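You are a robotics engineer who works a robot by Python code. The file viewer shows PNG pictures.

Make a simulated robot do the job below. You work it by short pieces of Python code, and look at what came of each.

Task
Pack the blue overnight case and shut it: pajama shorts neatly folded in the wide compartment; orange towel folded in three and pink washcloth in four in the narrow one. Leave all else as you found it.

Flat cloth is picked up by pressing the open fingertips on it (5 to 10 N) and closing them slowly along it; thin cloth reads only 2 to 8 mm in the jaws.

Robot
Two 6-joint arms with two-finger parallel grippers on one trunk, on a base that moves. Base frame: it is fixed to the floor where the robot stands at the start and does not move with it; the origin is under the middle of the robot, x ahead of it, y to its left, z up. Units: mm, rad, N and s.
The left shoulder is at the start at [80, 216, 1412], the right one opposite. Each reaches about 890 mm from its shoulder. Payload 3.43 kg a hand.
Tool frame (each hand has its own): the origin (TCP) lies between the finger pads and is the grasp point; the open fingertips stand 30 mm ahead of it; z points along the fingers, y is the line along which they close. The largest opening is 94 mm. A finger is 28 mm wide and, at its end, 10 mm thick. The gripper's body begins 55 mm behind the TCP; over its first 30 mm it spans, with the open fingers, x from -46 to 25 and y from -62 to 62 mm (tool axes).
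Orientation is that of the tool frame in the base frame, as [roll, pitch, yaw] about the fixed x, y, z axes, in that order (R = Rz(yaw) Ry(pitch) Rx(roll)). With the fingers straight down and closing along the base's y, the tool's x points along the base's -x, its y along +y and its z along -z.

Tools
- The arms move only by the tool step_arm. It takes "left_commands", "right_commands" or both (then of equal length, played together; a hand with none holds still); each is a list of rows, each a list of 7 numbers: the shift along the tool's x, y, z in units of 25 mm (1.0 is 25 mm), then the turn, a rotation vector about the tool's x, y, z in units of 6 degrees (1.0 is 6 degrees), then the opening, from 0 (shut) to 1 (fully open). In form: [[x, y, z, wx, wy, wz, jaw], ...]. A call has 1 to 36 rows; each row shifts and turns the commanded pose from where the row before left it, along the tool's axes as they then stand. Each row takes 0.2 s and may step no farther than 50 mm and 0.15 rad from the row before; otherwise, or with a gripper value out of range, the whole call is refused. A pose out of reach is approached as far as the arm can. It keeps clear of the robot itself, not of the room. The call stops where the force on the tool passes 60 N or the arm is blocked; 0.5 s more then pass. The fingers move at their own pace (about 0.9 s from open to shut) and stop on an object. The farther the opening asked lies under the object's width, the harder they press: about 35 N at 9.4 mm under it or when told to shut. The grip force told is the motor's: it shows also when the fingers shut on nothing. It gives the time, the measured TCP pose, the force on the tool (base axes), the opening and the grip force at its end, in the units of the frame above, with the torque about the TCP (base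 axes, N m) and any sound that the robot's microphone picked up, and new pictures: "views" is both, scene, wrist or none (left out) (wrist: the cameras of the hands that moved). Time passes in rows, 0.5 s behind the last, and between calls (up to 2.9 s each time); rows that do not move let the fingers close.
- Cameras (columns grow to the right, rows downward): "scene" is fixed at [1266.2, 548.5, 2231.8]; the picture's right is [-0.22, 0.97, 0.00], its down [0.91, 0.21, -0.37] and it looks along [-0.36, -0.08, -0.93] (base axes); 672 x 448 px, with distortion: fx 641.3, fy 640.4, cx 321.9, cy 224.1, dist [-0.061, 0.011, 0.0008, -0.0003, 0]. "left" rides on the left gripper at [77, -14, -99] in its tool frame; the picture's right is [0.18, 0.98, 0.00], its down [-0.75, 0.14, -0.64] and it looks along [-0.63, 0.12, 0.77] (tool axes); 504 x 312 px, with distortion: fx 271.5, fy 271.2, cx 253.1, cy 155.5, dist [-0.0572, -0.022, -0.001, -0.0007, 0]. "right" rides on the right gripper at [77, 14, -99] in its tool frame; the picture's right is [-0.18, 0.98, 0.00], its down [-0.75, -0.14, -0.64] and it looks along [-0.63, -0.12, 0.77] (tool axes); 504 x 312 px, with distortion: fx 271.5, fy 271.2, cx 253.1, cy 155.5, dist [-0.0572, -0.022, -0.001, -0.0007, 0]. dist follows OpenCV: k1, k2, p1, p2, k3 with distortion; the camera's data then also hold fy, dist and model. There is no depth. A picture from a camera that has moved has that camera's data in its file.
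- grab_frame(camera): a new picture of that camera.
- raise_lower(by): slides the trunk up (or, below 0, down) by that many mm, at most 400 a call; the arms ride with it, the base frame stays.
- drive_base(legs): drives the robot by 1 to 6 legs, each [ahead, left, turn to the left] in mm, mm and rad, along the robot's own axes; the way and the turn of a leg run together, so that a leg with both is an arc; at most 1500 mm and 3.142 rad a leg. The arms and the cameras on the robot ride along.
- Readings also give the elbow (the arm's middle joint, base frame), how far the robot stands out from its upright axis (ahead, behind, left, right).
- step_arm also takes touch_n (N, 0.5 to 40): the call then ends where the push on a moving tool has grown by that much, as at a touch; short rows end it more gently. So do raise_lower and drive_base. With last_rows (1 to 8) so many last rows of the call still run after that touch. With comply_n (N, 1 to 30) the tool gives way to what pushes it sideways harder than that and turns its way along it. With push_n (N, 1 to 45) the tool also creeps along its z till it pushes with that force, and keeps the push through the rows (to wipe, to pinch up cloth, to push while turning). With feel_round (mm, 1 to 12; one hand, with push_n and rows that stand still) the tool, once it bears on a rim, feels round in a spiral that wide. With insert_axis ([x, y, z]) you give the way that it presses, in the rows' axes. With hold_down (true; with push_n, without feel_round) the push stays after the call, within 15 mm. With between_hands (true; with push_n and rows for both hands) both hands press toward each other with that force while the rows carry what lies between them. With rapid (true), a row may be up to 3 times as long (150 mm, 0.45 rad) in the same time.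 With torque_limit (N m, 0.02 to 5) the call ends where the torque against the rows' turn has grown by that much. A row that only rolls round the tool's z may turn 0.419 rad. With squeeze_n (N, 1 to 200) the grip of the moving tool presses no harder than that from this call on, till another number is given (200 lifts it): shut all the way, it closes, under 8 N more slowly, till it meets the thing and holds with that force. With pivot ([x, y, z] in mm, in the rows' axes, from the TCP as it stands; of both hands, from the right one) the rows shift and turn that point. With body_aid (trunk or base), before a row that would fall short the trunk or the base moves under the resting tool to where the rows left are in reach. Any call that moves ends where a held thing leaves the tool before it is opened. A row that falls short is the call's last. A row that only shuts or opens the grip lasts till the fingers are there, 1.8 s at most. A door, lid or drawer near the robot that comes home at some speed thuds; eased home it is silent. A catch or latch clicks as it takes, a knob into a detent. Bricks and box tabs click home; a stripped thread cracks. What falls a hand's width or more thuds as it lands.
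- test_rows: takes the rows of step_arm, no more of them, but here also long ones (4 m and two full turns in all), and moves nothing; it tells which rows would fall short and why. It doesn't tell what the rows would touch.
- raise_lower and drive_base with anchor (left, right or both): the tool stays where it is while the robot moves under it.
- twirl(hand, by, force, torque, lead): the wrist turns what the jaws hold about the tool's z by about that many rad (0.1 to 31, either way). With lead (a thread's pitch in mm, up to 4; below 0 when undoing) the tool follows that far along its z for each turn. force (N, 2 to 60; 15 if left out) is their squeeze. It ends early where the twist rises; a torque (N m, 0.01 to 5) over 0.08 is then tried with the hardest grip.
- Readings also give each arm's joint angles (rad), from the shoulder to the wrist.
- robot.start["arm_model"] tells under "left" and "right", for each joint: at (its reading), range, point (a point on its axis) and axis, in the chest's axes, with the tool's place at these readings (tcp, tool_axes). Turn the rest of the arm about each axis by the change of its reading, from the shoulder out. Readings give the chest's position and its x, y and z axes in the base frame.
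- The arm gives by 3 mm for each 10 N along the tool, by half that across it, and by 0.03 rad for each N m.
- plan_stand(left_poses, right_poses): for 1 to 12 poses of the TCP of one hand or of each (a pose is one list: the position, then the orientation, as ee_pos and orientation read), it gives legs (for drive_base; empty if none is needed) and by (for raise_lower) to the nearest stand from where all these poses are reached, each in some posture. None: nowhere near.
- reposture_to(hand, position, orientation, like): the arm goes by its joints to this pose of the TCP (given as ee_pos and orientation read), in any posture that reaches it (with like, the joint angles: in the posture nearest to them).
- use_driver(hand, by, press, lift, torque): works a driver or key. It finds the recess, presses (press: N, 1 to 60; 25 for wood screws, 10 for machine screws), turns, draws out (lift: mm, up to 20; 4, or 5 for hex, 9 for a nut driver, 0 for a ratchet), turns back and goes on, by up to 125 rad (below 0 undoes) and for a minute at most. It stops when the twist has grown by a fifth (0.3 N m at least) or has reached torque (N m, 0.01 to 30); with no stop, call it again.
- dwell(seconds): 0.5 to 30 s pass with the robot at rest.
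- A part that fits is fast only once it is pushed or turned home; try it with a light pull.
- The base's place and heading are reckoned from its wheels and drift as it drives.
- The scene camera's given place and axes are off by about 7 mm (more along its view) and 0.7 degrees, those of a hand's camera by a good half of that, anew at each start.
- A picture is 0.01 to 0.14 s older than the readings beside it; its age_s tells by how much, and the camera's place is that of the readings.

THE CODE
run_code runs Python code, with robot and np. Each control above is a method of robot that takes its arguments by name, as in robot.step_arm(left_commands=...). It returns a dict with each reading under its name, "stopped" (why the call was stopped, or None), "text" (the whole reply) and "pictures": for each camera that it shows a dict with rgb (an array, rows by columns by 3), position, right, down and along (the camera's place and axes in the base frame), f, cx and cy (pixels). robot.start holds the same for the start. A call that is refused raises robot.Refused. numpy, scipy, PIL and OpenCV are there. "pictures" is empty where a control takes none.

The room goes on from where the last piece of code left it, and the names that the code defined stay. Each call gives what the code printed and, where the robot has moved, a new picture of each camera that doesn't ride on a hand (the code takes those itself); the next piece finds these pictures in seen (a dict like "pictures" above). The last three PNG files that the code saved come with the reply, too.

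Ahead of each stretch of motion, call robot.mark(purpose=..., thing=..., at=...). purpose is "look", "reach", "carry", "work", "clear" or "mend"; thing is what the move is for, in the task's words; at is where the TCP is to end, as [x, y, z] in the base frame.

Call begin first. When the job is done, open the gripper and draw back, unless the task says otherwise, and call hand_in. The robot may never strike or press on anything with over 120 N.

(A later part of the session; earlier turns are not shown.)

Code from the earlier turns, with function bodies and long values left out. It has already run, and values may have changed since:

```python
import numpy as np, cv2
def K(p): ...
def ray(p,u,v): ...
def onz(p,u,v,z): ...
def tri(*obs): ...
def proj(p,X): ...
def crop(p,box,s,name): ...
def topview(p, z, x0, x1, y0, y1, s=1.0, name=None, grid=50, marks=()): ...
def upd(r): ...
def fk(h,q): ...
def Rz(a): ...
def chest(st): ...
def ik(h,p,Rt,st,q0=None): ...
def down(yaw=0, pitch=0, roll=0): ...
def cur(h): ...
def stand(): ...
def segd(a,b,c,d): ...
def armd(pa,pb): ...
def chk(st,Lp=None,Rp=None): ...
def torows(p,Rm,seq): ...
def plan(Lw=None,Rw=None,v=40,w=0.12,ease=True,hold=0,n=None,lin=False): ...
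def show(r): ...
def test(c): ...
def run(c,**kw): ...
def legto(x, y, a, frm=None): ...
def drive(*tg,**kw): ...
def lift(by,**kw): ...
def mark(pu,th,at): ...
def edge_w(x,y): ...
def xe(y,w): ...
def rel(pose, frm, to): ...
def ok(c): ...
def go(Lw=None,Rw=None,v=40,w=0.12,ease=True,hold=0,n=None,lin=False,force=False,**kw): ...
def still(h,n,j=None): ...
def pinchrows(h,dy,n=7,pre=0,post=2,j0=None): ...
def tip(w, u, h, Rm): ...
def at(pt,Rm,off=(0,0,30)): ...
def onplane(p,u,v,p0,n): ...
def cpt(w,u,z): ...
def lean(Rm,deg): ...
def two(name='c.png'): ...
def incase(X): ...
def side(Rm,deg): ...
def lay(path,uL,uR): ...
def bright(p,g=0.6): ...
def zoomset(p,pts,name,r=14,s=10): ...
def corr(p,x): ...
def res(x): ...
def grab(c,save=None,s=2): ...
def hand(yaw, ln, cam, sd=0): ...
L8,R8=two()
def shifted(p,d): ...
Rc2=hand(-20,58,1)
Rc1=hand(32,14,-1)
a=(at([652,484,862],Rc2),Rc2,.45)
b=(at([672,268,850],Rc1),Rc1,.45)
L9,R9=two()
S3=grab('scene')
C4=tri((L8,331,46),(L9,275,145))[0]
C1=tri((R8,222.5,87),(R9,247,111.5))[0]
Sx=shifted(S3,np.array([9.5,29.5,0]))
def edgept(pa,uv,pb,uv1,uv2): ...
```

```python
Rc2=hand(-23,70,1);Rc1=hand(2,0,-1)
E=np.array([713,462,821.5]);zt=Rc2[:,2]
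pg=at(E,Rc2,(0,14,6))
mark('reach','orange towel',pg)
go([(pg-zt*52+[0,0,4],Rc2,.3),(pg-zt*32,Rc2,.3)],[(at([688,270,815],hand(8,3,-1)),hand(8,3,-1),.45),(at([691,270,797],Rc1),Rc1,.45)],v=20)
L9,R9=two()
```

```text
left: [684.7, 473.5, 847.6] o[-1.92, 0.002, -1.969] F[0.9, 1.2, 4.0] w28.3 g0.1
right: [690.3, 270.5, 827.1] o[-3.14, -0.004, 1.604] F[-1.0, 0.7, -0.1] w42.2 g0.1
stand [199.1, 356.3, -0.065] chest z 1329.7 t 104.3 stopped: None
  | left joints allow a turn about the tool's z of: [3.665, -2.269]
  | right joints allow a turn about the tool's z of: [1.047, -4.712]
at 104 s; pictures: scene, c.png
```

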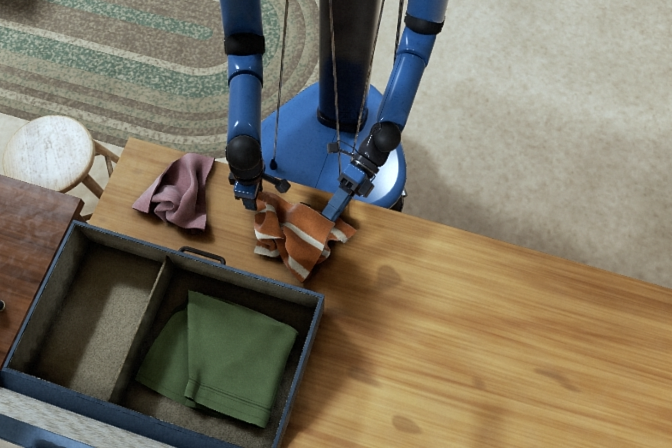

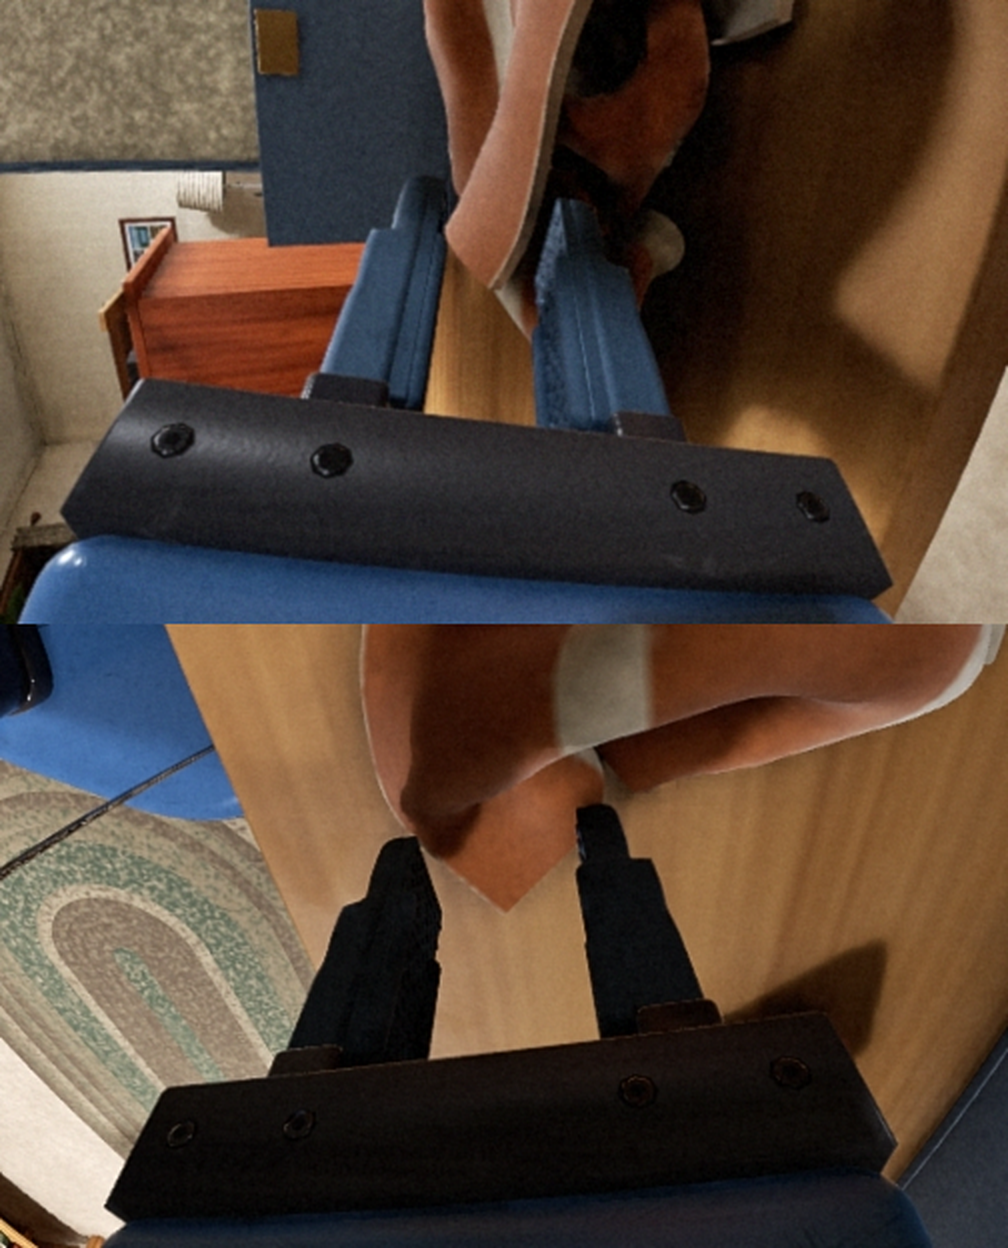

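```python
go([(pg+zt*2,Rc2,.3)],[(at([691,274,784.5],Rc1),Rc1,.45)],v=10)
r=run(dict(right_commands=still('right',4)),push_n=7)
L9,R9=two()
```

```text
left: [713.0, 462.5, 836.7] o[-1.92, 0.002, -1.969] F[1.3, 1.1, 3.2] w28.1 g0.1
right: [691.2, 273.4, 815.1] o[-3.142, -0.004, 1.606] F[-1.6, 0.4, 1.0] w42.2 g0.1
stand [199.1, 356.3, -0.065] chest z 1329.7 t 105.7 stopped: None
  | left joints allow a turn about the tool's z of: [3.665, -2.269]
  | right joints allow a turn about the tool's z of: [1.047, -4.712]
left: [712.3, 462.4, 836.9] o[-1.918, 0.002, -1.969] F[1.3, 0.9, 3.2] w28.1 g0.1
right: [691.3, 273.6, 813.6] o[3.14, -0.005, 1.606] F[-2.1, -0.6, 6.5] w42.2 g0.1
stand [199.1, 356.3, -0.065] chest z 1329.8 t 106.7 stopped: None
  | left_mean force: [1.43, 0.92, 3.36]
  | right_mean force: [-1.9, -0.11, 4.34]
  | right joints allow a turn about the tool's z of: [1.047, -4.712]
at 107 s; pictures: scene, c.png
```

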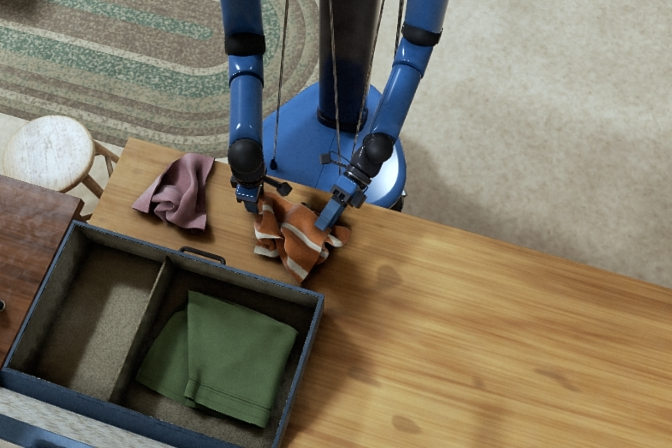

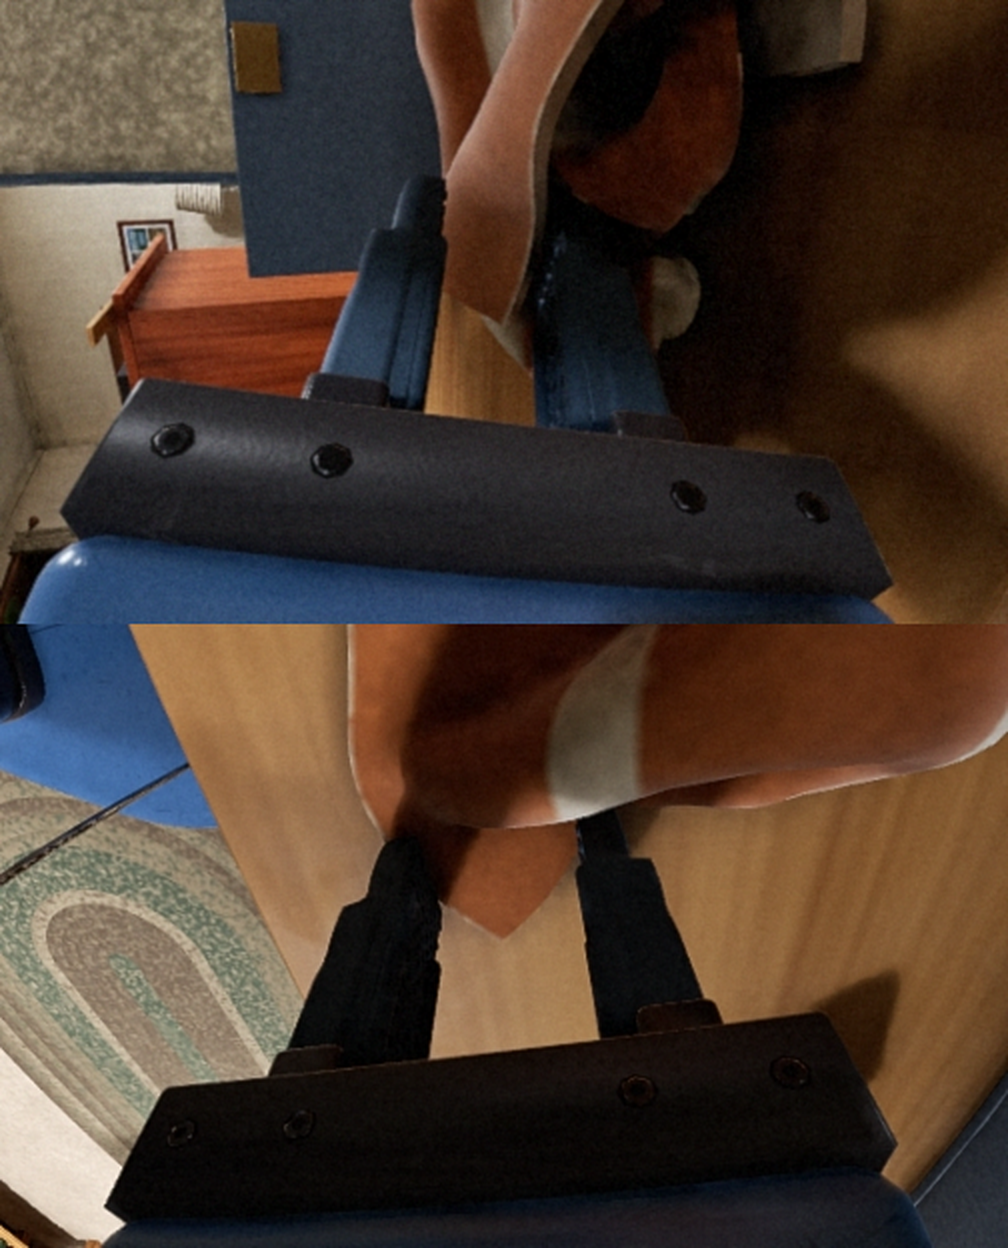

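```python
pL,RLm=cur('left')
for d in (0,10,20,30):
    print(d,(2*proj(L9,np.array([[722.3,482,834.8],[715.3,468.5,830.1],[707.8,450.8,828.4],[701,433.6,828.1]])+np.array([.92,-.39,0])*d)).round().tolist())
crop(bright(L9,.55),(190,30,350,200),6,'a.png')
S4=grab('scene');crop(S4,(235,180,365,290),9,'b.png')
```

```text
0 [[480.0, 360.0], [509.0, 319.0], [532.0, 254.0], [551.0, 179.0]]
10 [[469.0, 334.0], [496.0, 293.0], [516.0, 230.0], [533.0, 156.0]]
20 [[459.0, 310.0], [484.0, 270.0], [502.0, 208.0], [517.0, 137.0]]
30 [[449.0, 288.0], [473.0, 248.0], [490.0, 188.0], [503.0, 119.0]]
at 107 s; pictures: a.png, b.png
```

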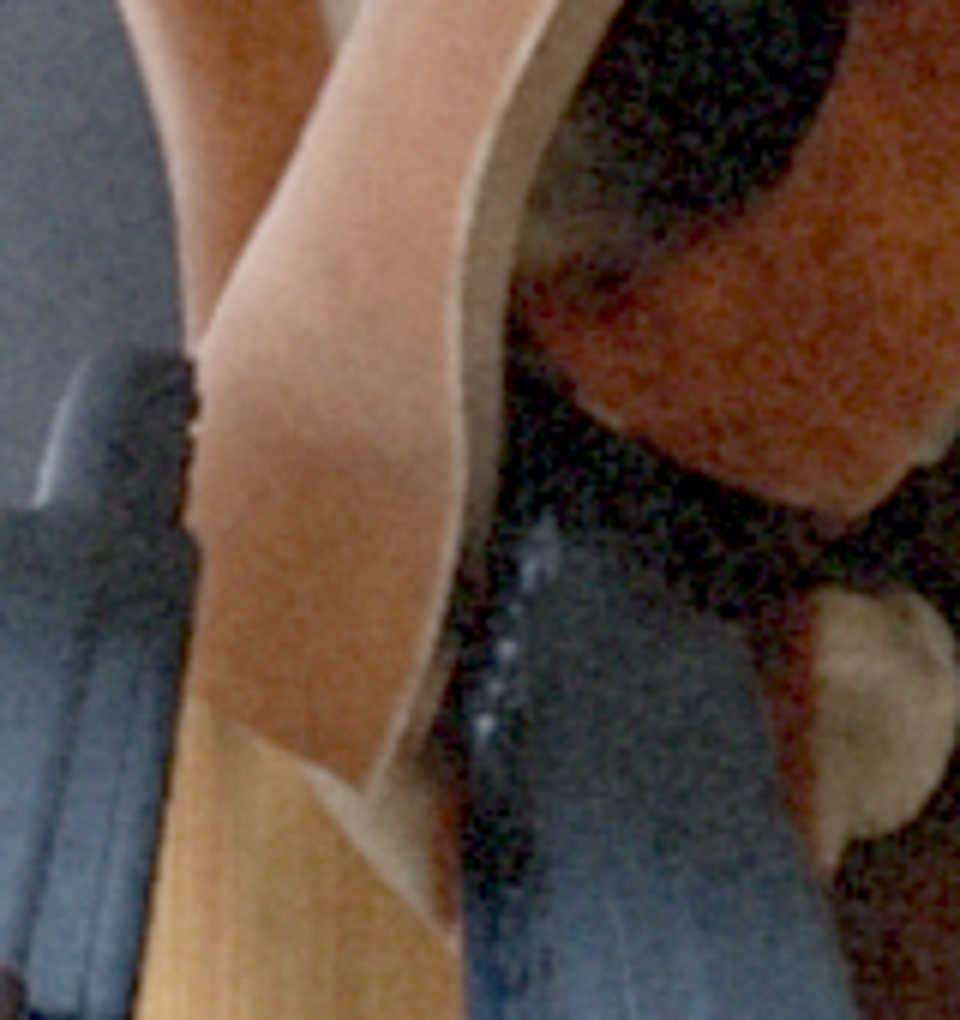

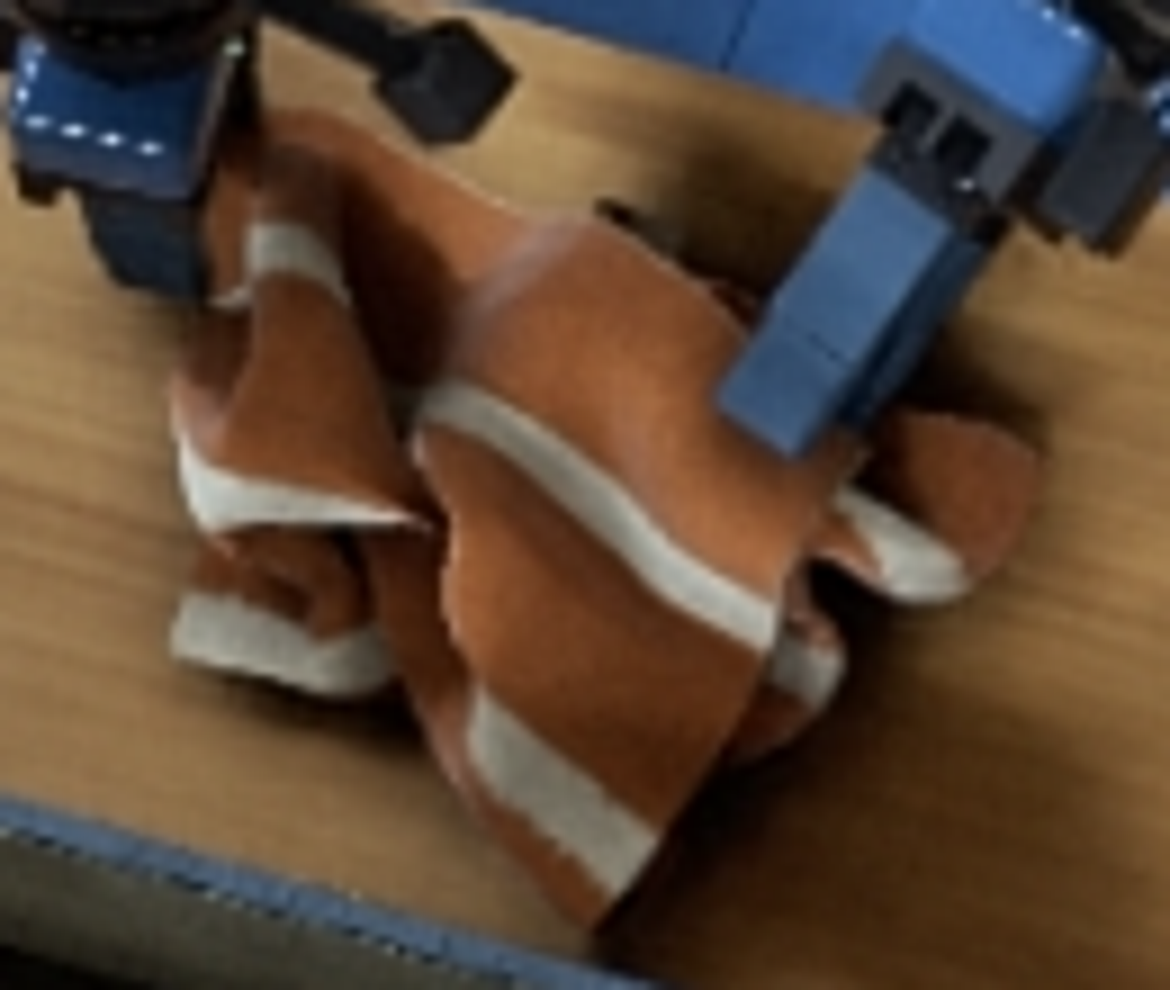

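```python
mark('work','orange towel',cur('left')[0])
run(dict(left_commands=[[0,1/25,1/25,0,0,0,.15],[0,2/25,0,0,0,0,0],[0,1/25,0,0,0,0,0],[0,0,0,0,0,0,0]]))
r=run(dict(right_commands=pinchrows('right',2,n=6)),push_n=7)
L9,R9=two()
```

```text
left: [712.5, 461.9, 833.0] o[-1.918, 0.0, -1.969] F[2.1, 0.6, 2.9] w3.8 g35.2
right: [691.3, 273.6, 813.6] o[3.14, -0.005, 1.606] F[-2.5, -0.7, 6.8] w42.0 g0.1
stand [199.1, 356.3, -0.065] chest z 1329.7 t 107.6 stopped: None
  | left joints allow a turn about the tool's z of: [3.665, -2.269]
left: [712.6, 462.4, 832.2] o[-1.918, 0.0, -1.969] F[2.1, 0.6, 3.0] w3.8 g34.9
right: [693.3, 274.6, 813.6] o[3.131, 0.0, 1.607] F[-0.9, -1.0, 6.6] w6.7 g15.0
stand [199.1, 356.3, -0.065] chest z 1329.7 t 115.4 stopped: None
  | left_mean force: [2.23, 0.55, 3.05]
  | right_mean force: [-0.83, -0.95, 6.68]
  | right joints allow a turn about the tool's z of: [1.047, -4.712]
at 115 s; pictures: scene, c.png
```

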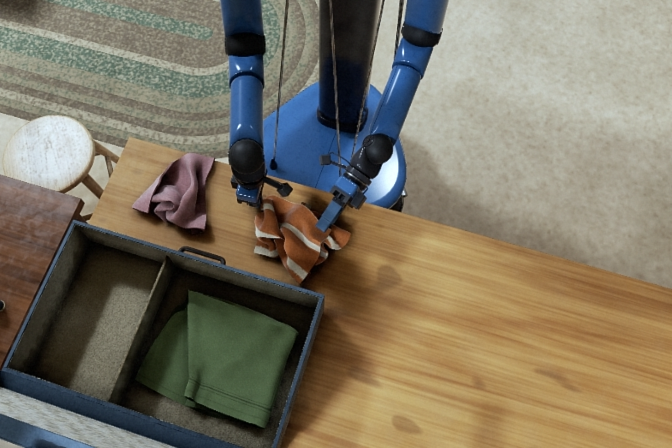

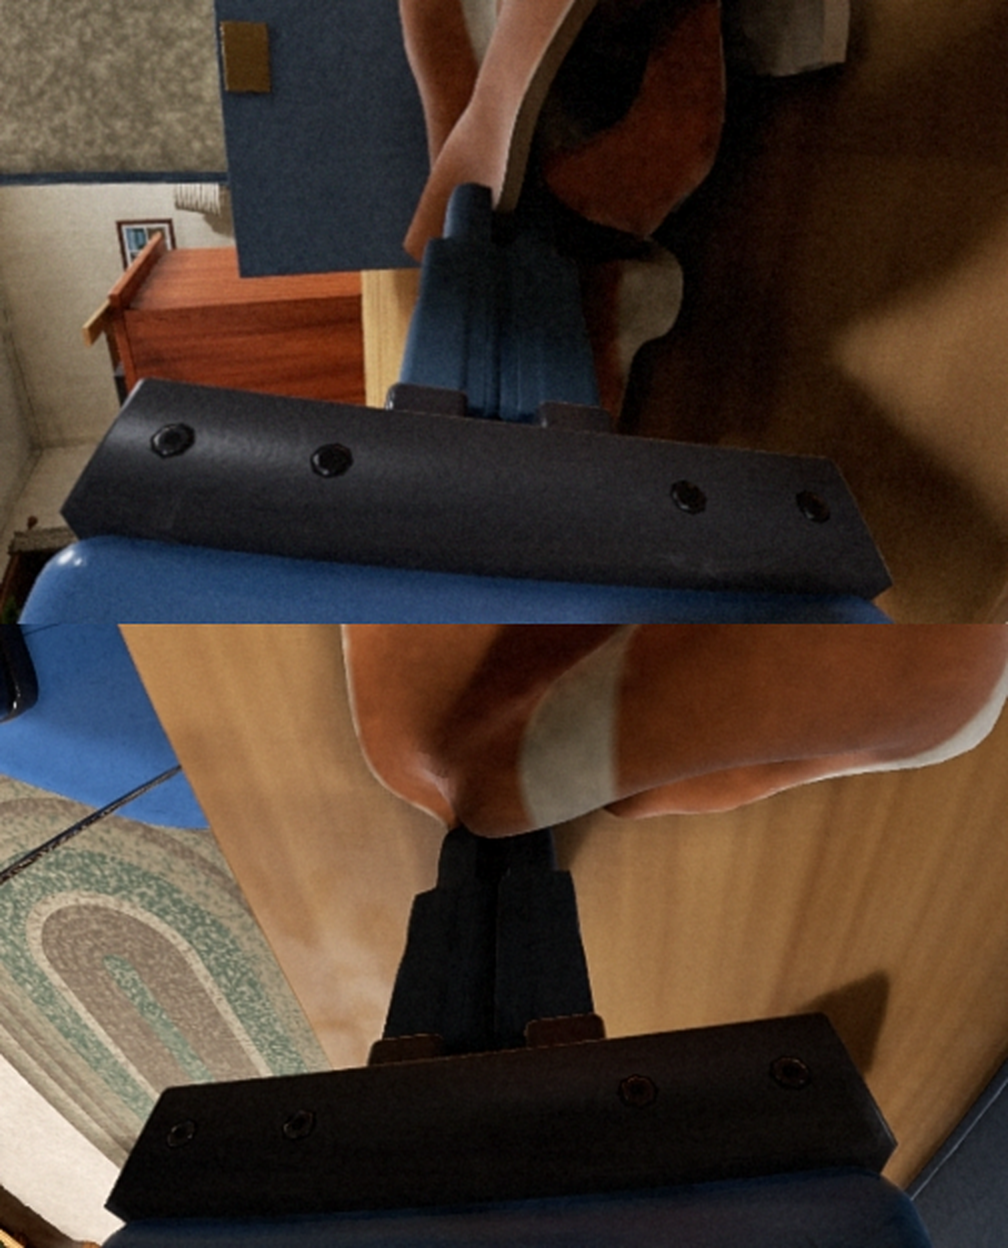

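```python
mark('carry','orange towel',[800,620,1300])
a=hand(-10,58,1);b=hand(-2,28,-1)
go([(at([742,462,870],hand(-18,66,1)),hand(-18,66,1)),(at([752,478,950],a),a)],[(at([705,268,845],hand(0,10,-1)),hand(0,10,-1)),(at([735,262,950],b),b)],v=22)
L9,R9=two()
S4=grab('scene');crop(S4,(200,130,420,310),5,'b.png')
```

```text
left: [728.0, 481.8, 965.5] o[-2.129, -0.002, -1.749] F[1.9, 1.2, 1.4] w2.7 g35.5
right: [721.6, 262.5, 972.8] o[2.662, 0.002, 1.541] F[-2.8, 1.3, -3.2] w4.9 g35.2
stand [199.1, 356.3, -0.065] chest z 1329.7 t 117.9 stopped: None
  | left joints allow a turn about the tool's z of: [4.538, -1.396]
  | right joints allow a turn about the tool's z of: [1.047, -4.887]
at 119 s; pictures: scene, c.png, b.png
```

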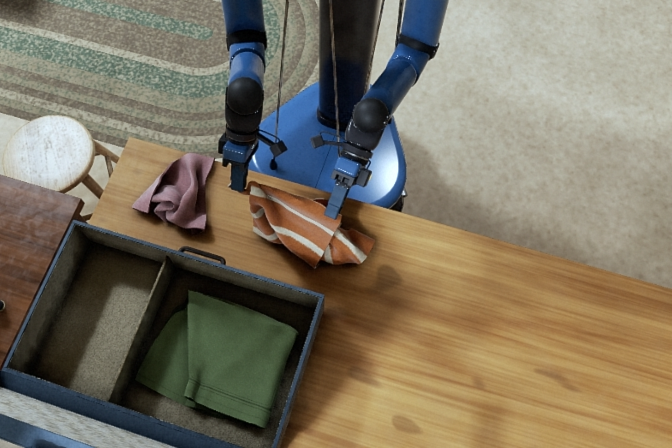

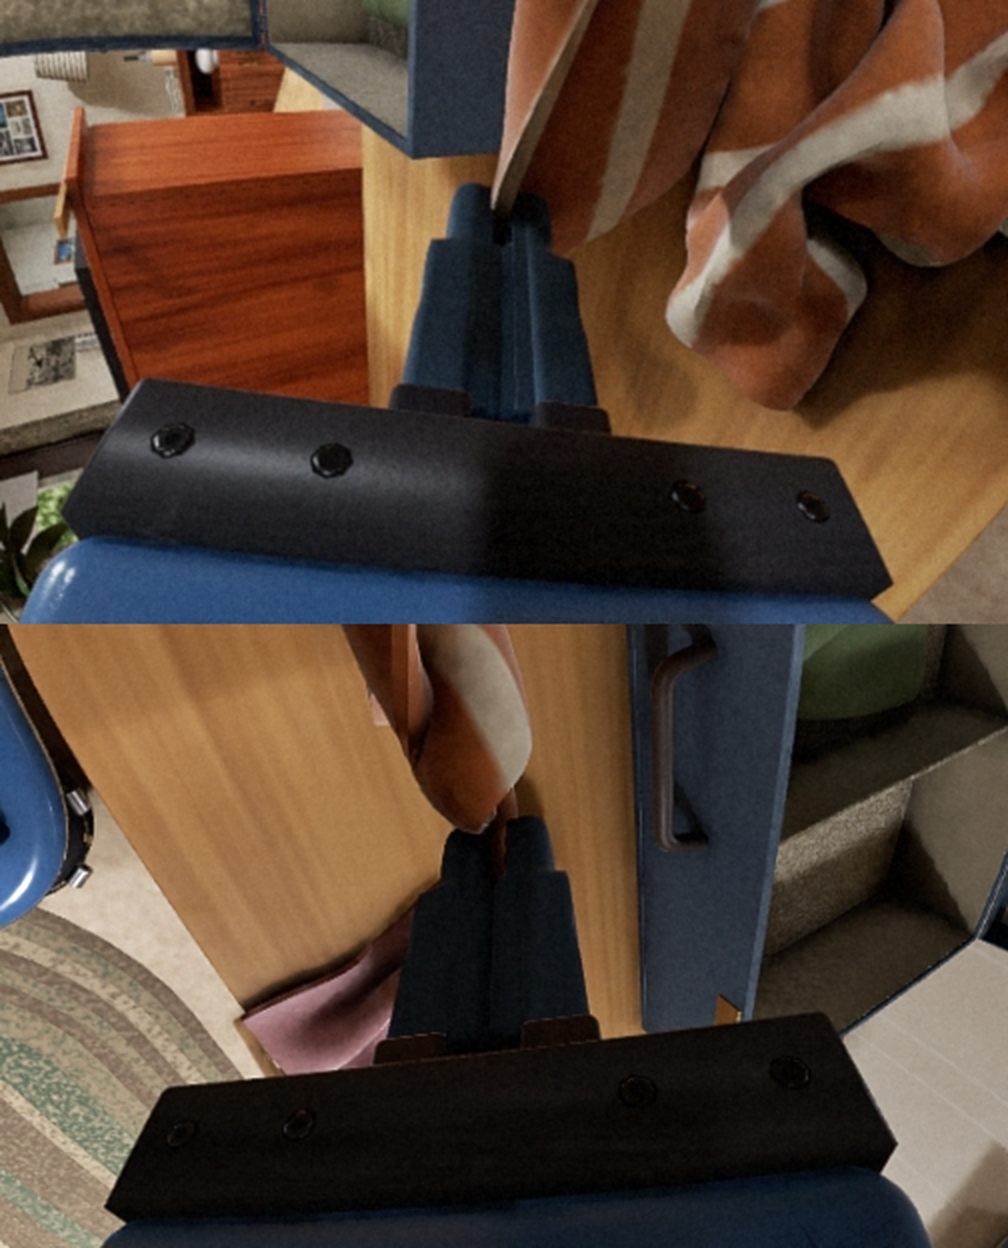

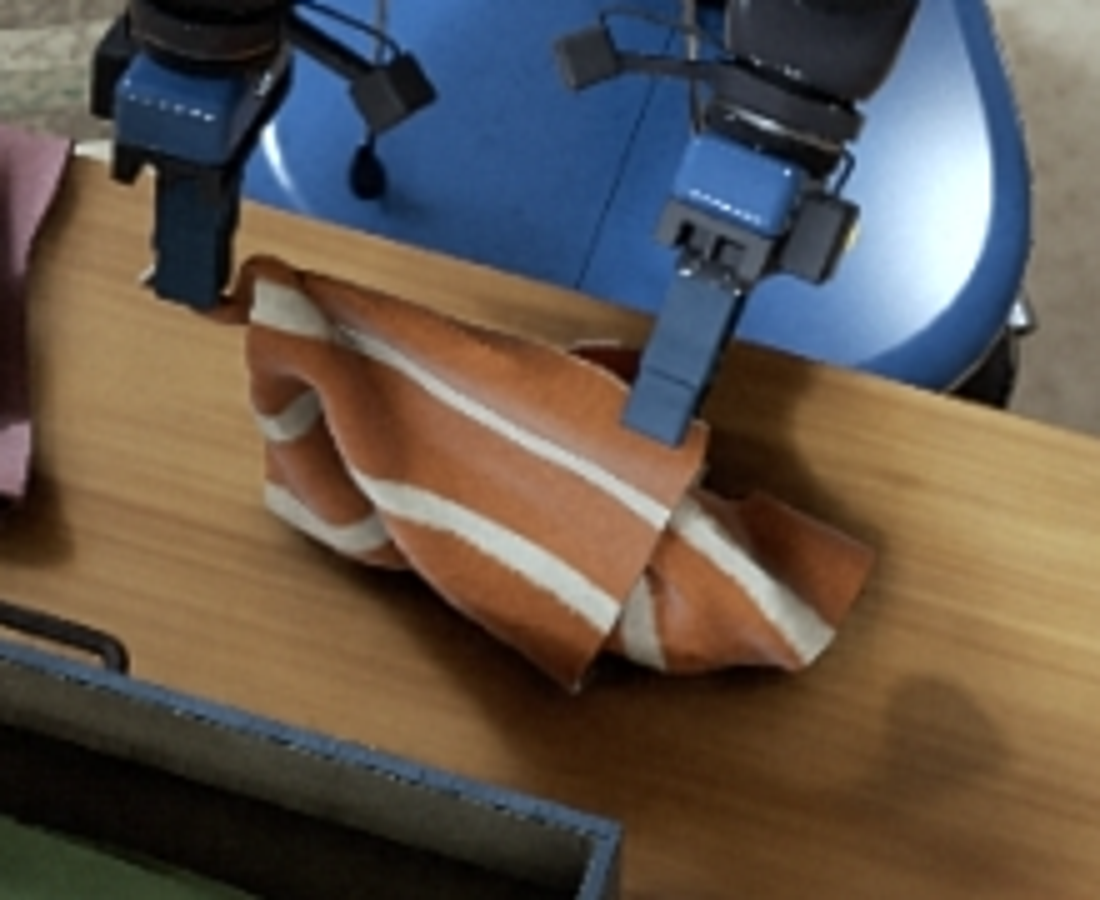

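```python
lift(175)
a=hand(-4,62,1);b=hand(-4,50,-1)
go([(at([800,490,1230],a),a)],[(at([783,243,1230],b),b)],v=25)
L9,R9=two()
S4=grab('scene');crop(S4,(150,100,420,330),4,'b.png')
```

```text
left: [727.9, 482.4, 1140.2] o[-2.129, -0.002, -1.749] F[0.4, 1.5, 2.1] w2.7 g35.0
right: [722.0, 262.6, 1146.3] o[2.663, 0.002, 1.541] F[-1.4, 1.2, -2.3] w4.9 g35.4
stand [200.9, 356.0, -0.067] chest z 1504.6 t 121.6 stopped: None
left: [773.0, 487.1, 1245.5] o[-2.061, -0.004, -1.655] F[-0.3, -8.6, 2.9] w2.7 g35.0
right: [759.7, 247.7, 1252.0] o[2.264, -0.01, 1.511] F[-0.2, 11.2, -2.8] w4.9 g34.7
stand [201.0, 356.0, -0.067] chest z 1504.7 t 123.7 stopped: None
  | left joints allow a turn about the tool's z of: [4.538, -1.222]
  | right joints allow a turn about the tool's z of: [1.047, -4.712]
at 125 s; pictures: scene, c.png, b.png
```

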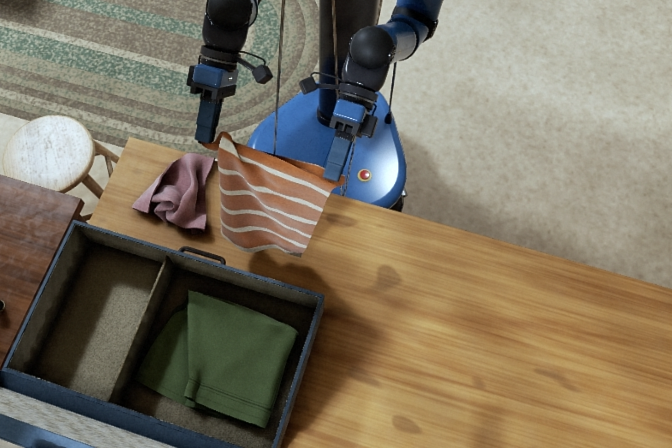

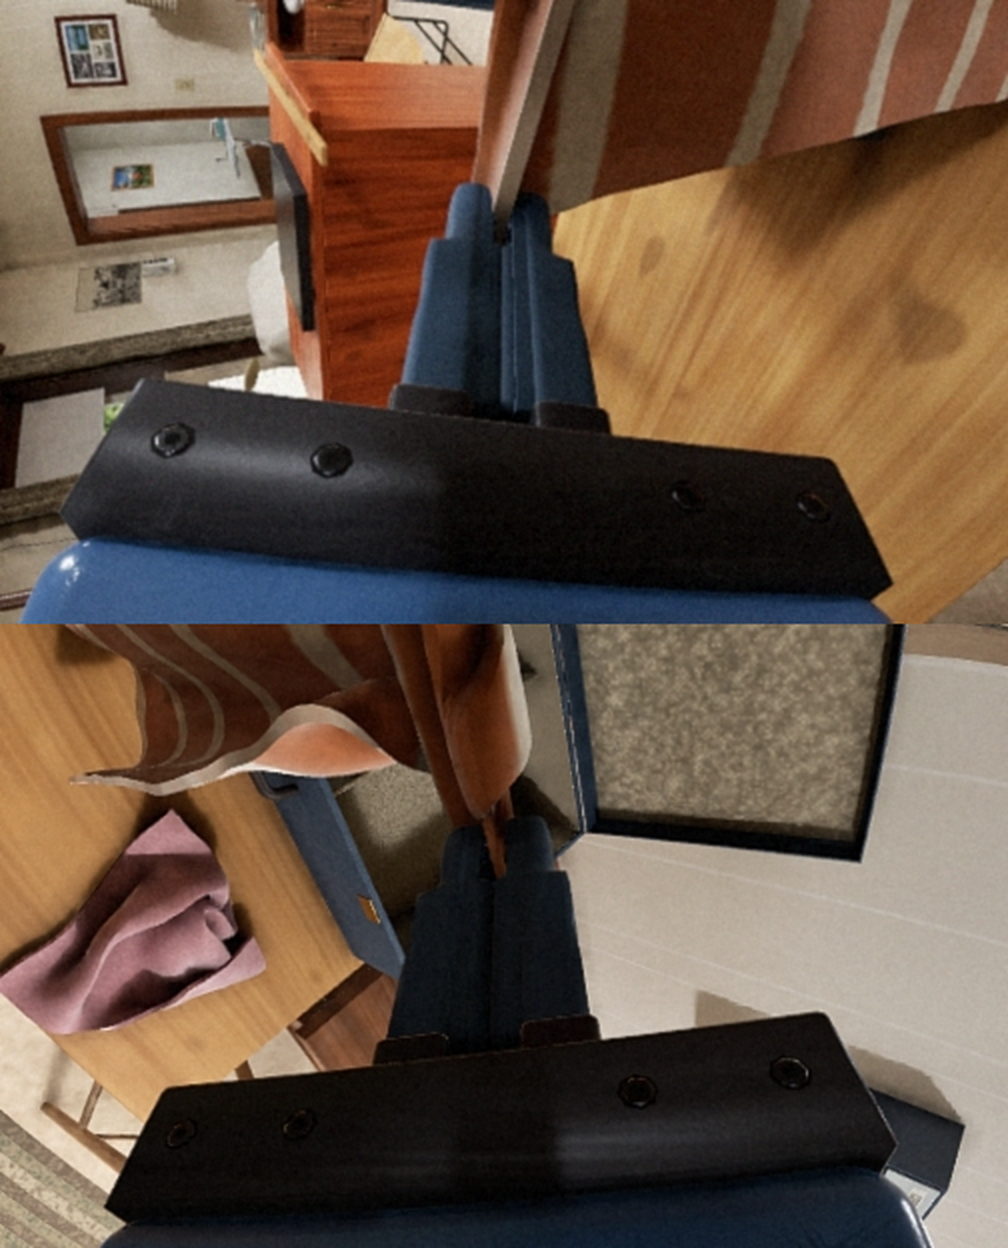

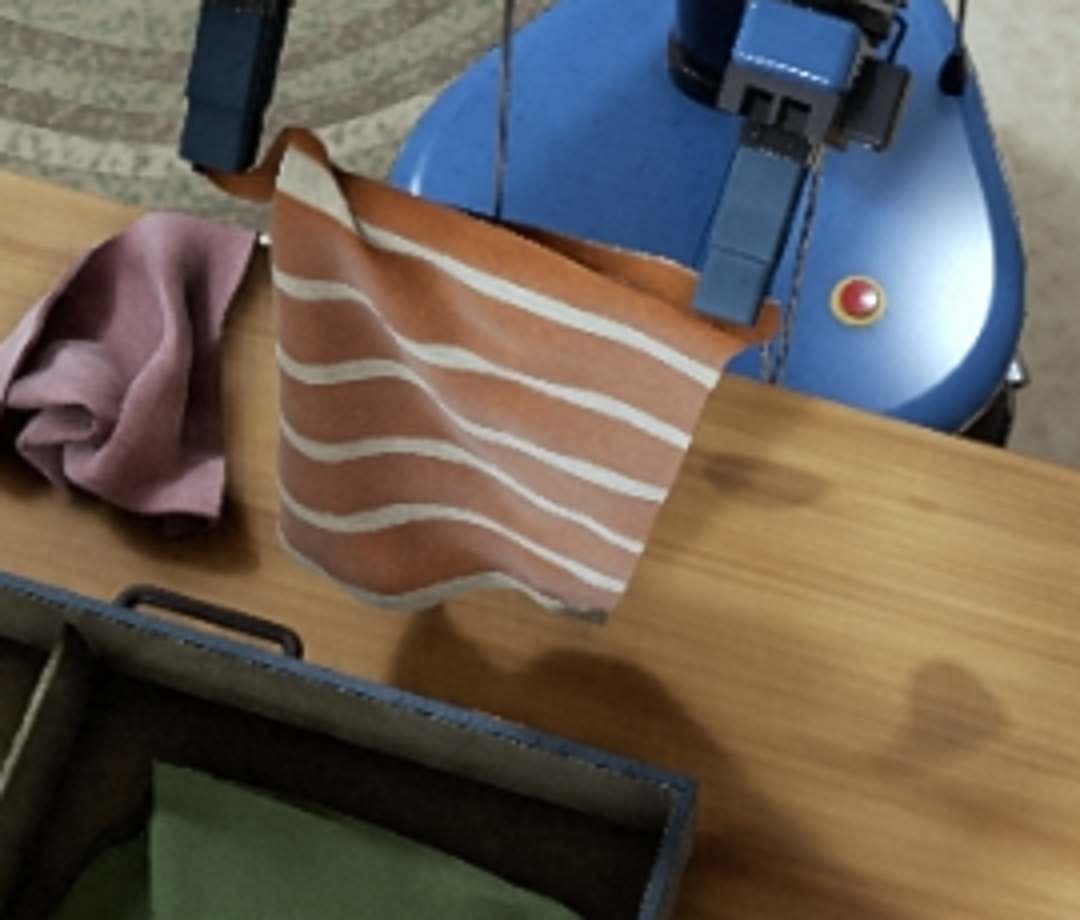

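```python
crop(bright(R9,.6),(20,0,300,140),5,'a.png')
crop(bright(S4,.7),(190,115,270,195),12,'b.png')
```

```text
at 125 s; pictures: a.png, b.png
```

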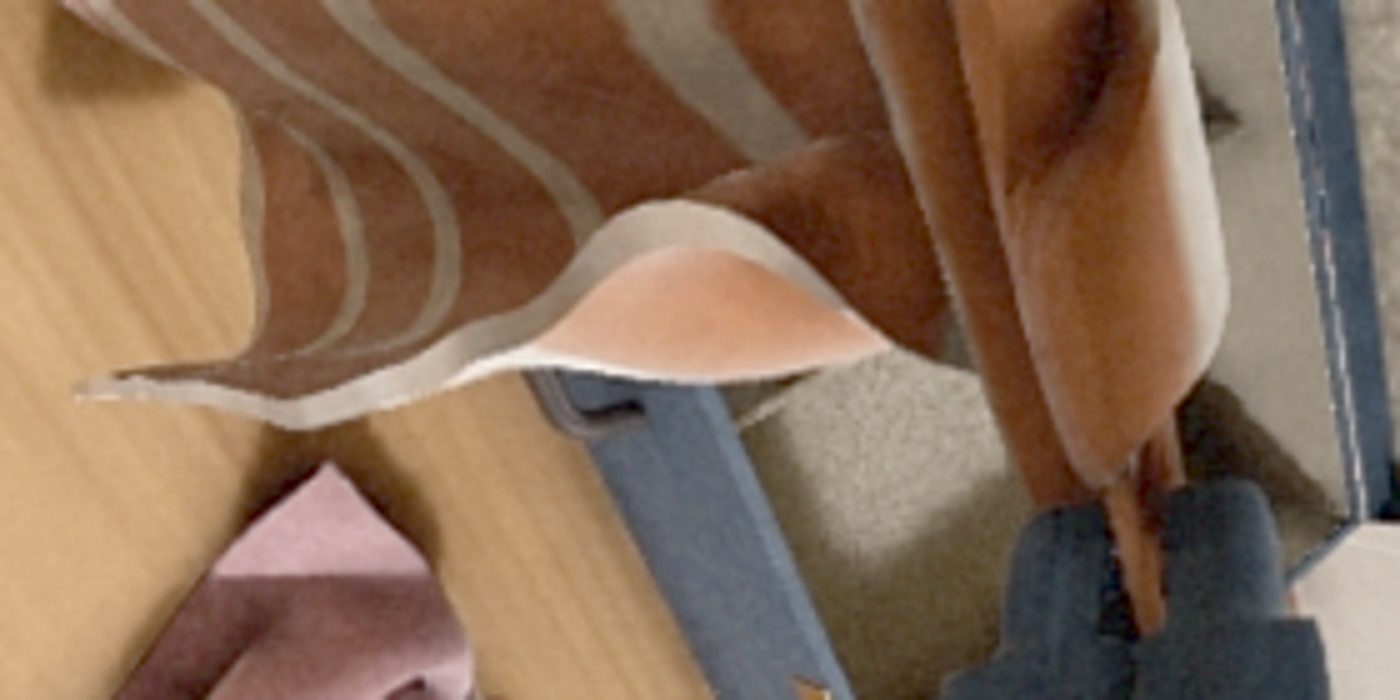

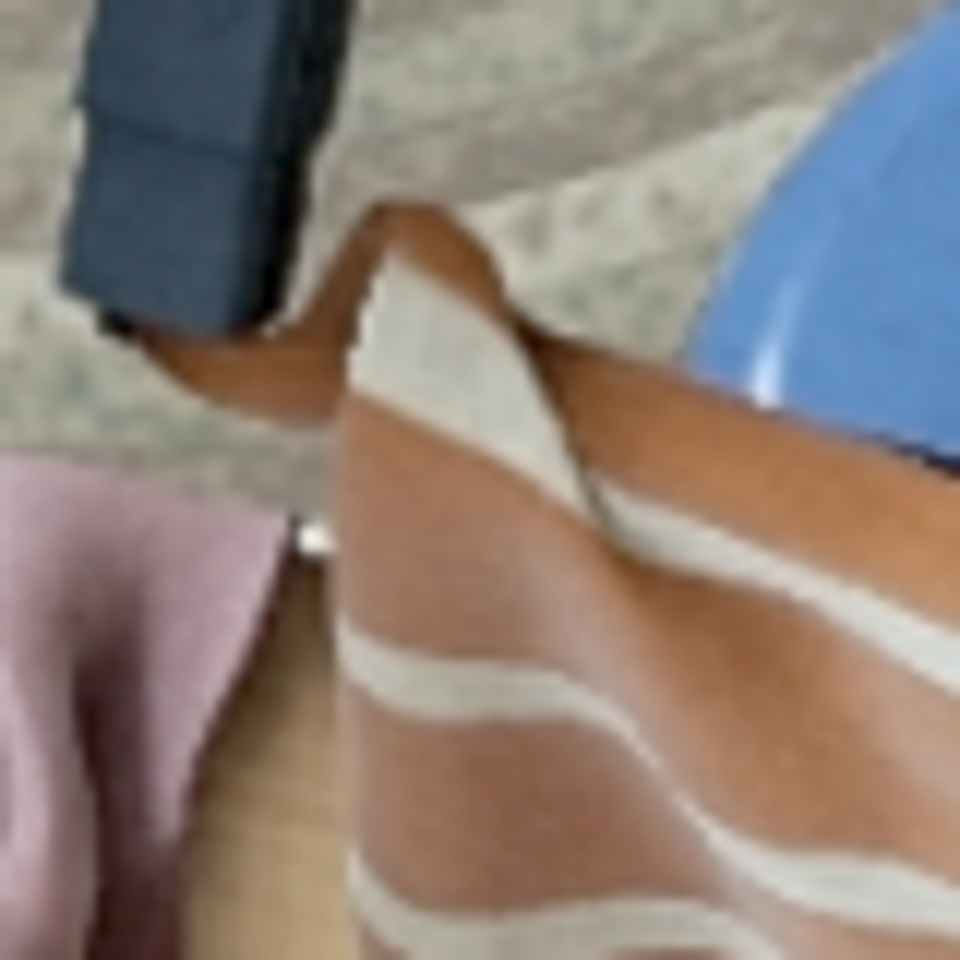

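```python
Sx=shifted(S4,np.array([9.5,29.5,0]))
sp_=[(714,380),(690,440),(666,495),(642,549),(626,588),(605,620)]
lp=[(575,205),(740,165),(865,133),(942,110)]
for s_,l_ in zip(sp_,lp): print(tri((Sx,s_[0]/4+150,s_[1]/4+100),(L9,l_[0]/2,l_[1]/2)))
print('bottom right',tri((Sx,280/4+150,540/4+100),(R9,16+20,79.5)),tri((Sx,400/4+150,608/4+100),(R9,50+20,40)))
for s_ in sp_: print(onplane(Sx,s_[0]/4+150,s_[1]/4+100,[815,0,0],np.array([1,0,0])).round())
tipL=cur('left')[0]+30*cur('left')[1][:,2];print(tipL,proj(Sx,tipL),(725/4+150,318/4+100))
```

```text
(array([ 813.8,  485.3, 1192.6]), [1.6, 1.6])
(array([ 813.1,  474.5, 1116.7]), [1.8, 1.8])
(array([ 811.9,  461.7, 1036.2]), [1.6, 1.6])
(array([814.9, 449. , 958.9]), [1.9, 1.9])
bottom right (array([767. , 204.8, 700.5]), [11.0, 11.0]) (array([829.3, 281.7, 805.8]), [19.2, 19.2])
[ 815.  484. 1194.]
[ 815.  473. 1120.]
[ 815.  461. 1043.]
[815. 447. 958.]
[815. 437. 890.]
[815. 423. 826.]
[ 799.369  484.818 1231.376] [[331.195 178.106]] (331.25, 179.5)
at 125 s; pictures: none, as the robot has not moved
```

```python
drive((268,815,-4))
s0=stand()
def tp(w,u,z): return Rz(-.07)@np.array([w,u,0])+np.array([xe(820,0)+8,820,z])   # table frame: w from the edge, u to the left of y=820
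def intab(X): return (Rz(.07)@(np.array(X)-tp(0,0,0))).round(1)
def tipof(h): p,Rm=cur(h);return p+30*Rm[:,2]
print(intab(tipof('left')),intab(tipof('right')))
a=hand(-4,45,1);b=hand(-4,5,-1,-12)
for w in (300,330,360):
    chk(s0,(at(tp(w,118,1240),a),a),(at(tp(w,-114,1240),b),b))
```

```text
left: [842.7, 943.6, 1245.5] o[-2.061, -0.002, -1.655] F[0.3, -10.9, 2.4] w2.7 g35.0
right: [829.1, 704.0, 1250.9] o[2.266, -0.01, 1.513] F[-0.6, 12.5, -2.6] w4.9 g34.7
stand [271.8, 813.0, -0.063] chest z 1504.6 t 130.9 stopped: None
[ 214.2  136.7 1231.4] [ 214.  -102.4 1231.7]
   left err 0.0 [-0.16  0.46  0.    1.95 -0.11 -1.63  1.67] elbow [ 554.  981. 1194.]
   right err 29.7 [-0.31  0.96  0.    1.14 -0.28 -2.01  1.76] elbow [ 647.  670. 1325.]
   gap 212
   left err 0.0 [-0.15  0.52  0.    1.84 -0.1  -1.58  1.67] elbow [ 573.  979. 1207.]
   right err 5.1 [-0.29  1.05  0.    1.   -0.25 -2.01  1.76] elbow [ 662.  667. 1354.]
   gap 218
   left err 0.0 [-0.14  0.59  0.    1.72 -0.09 -1.52  1.67] elbow [ 592.  977. 1221.]
   right err 0.0 [-0.28  1.16  0.    0.77 -0.24 -1.9   1.78] elbow [ 677.  666. 1392.]
   gap 220
at 131 s; pictures: scene
```

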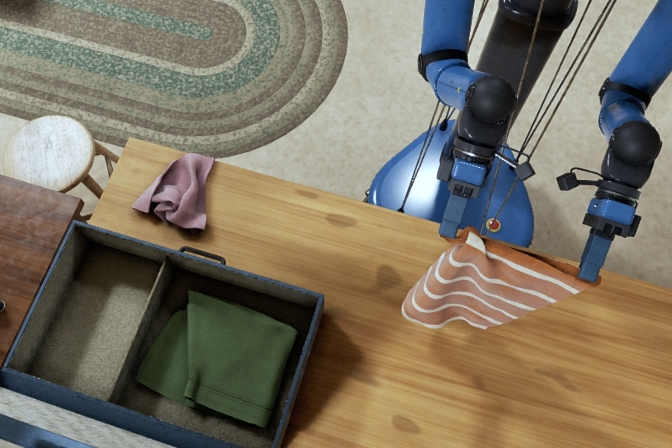

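```python
a=hand(-4,42,1);b=hand(-4,3,-1,-10)
am=hand(-4,54,1);bm=hand(-4,32,-1,-5)
go([(at(tp(295,128,1238),am),am),(at(tp(368,122,1238),a),a)],[(at(tp(295,-104,1238),bm),bm),(at(tp(368,-109,1238),b),b)],v=25)
L9,R9=two()
S4=grab('scene');crop(S4,(380,200,672,448),4,'b.png')
```

```text
left: [1001.2, 918.9, 1260.4] o[-2.407, 0.0, -1.641] F[-0.5, -1.1, 1.2] w2.7 g35.4
right: [1003.7, 692.8, 1268.1] o[3.079, 0.171, 1.492] F[-2.1, 1.0, -1.2] w4.9 g35.3
stand [271.7, 813.2, -0.063] chest z 1504.7 t 136.6 stopped: None
  | left joints allow a turn about the tool's z of: [4.538, -1.222]
  | right joints allow a turn about the tool's z of: [1.047, -4.712]
at 138 s; pictures: scene, c.png, b.png
```

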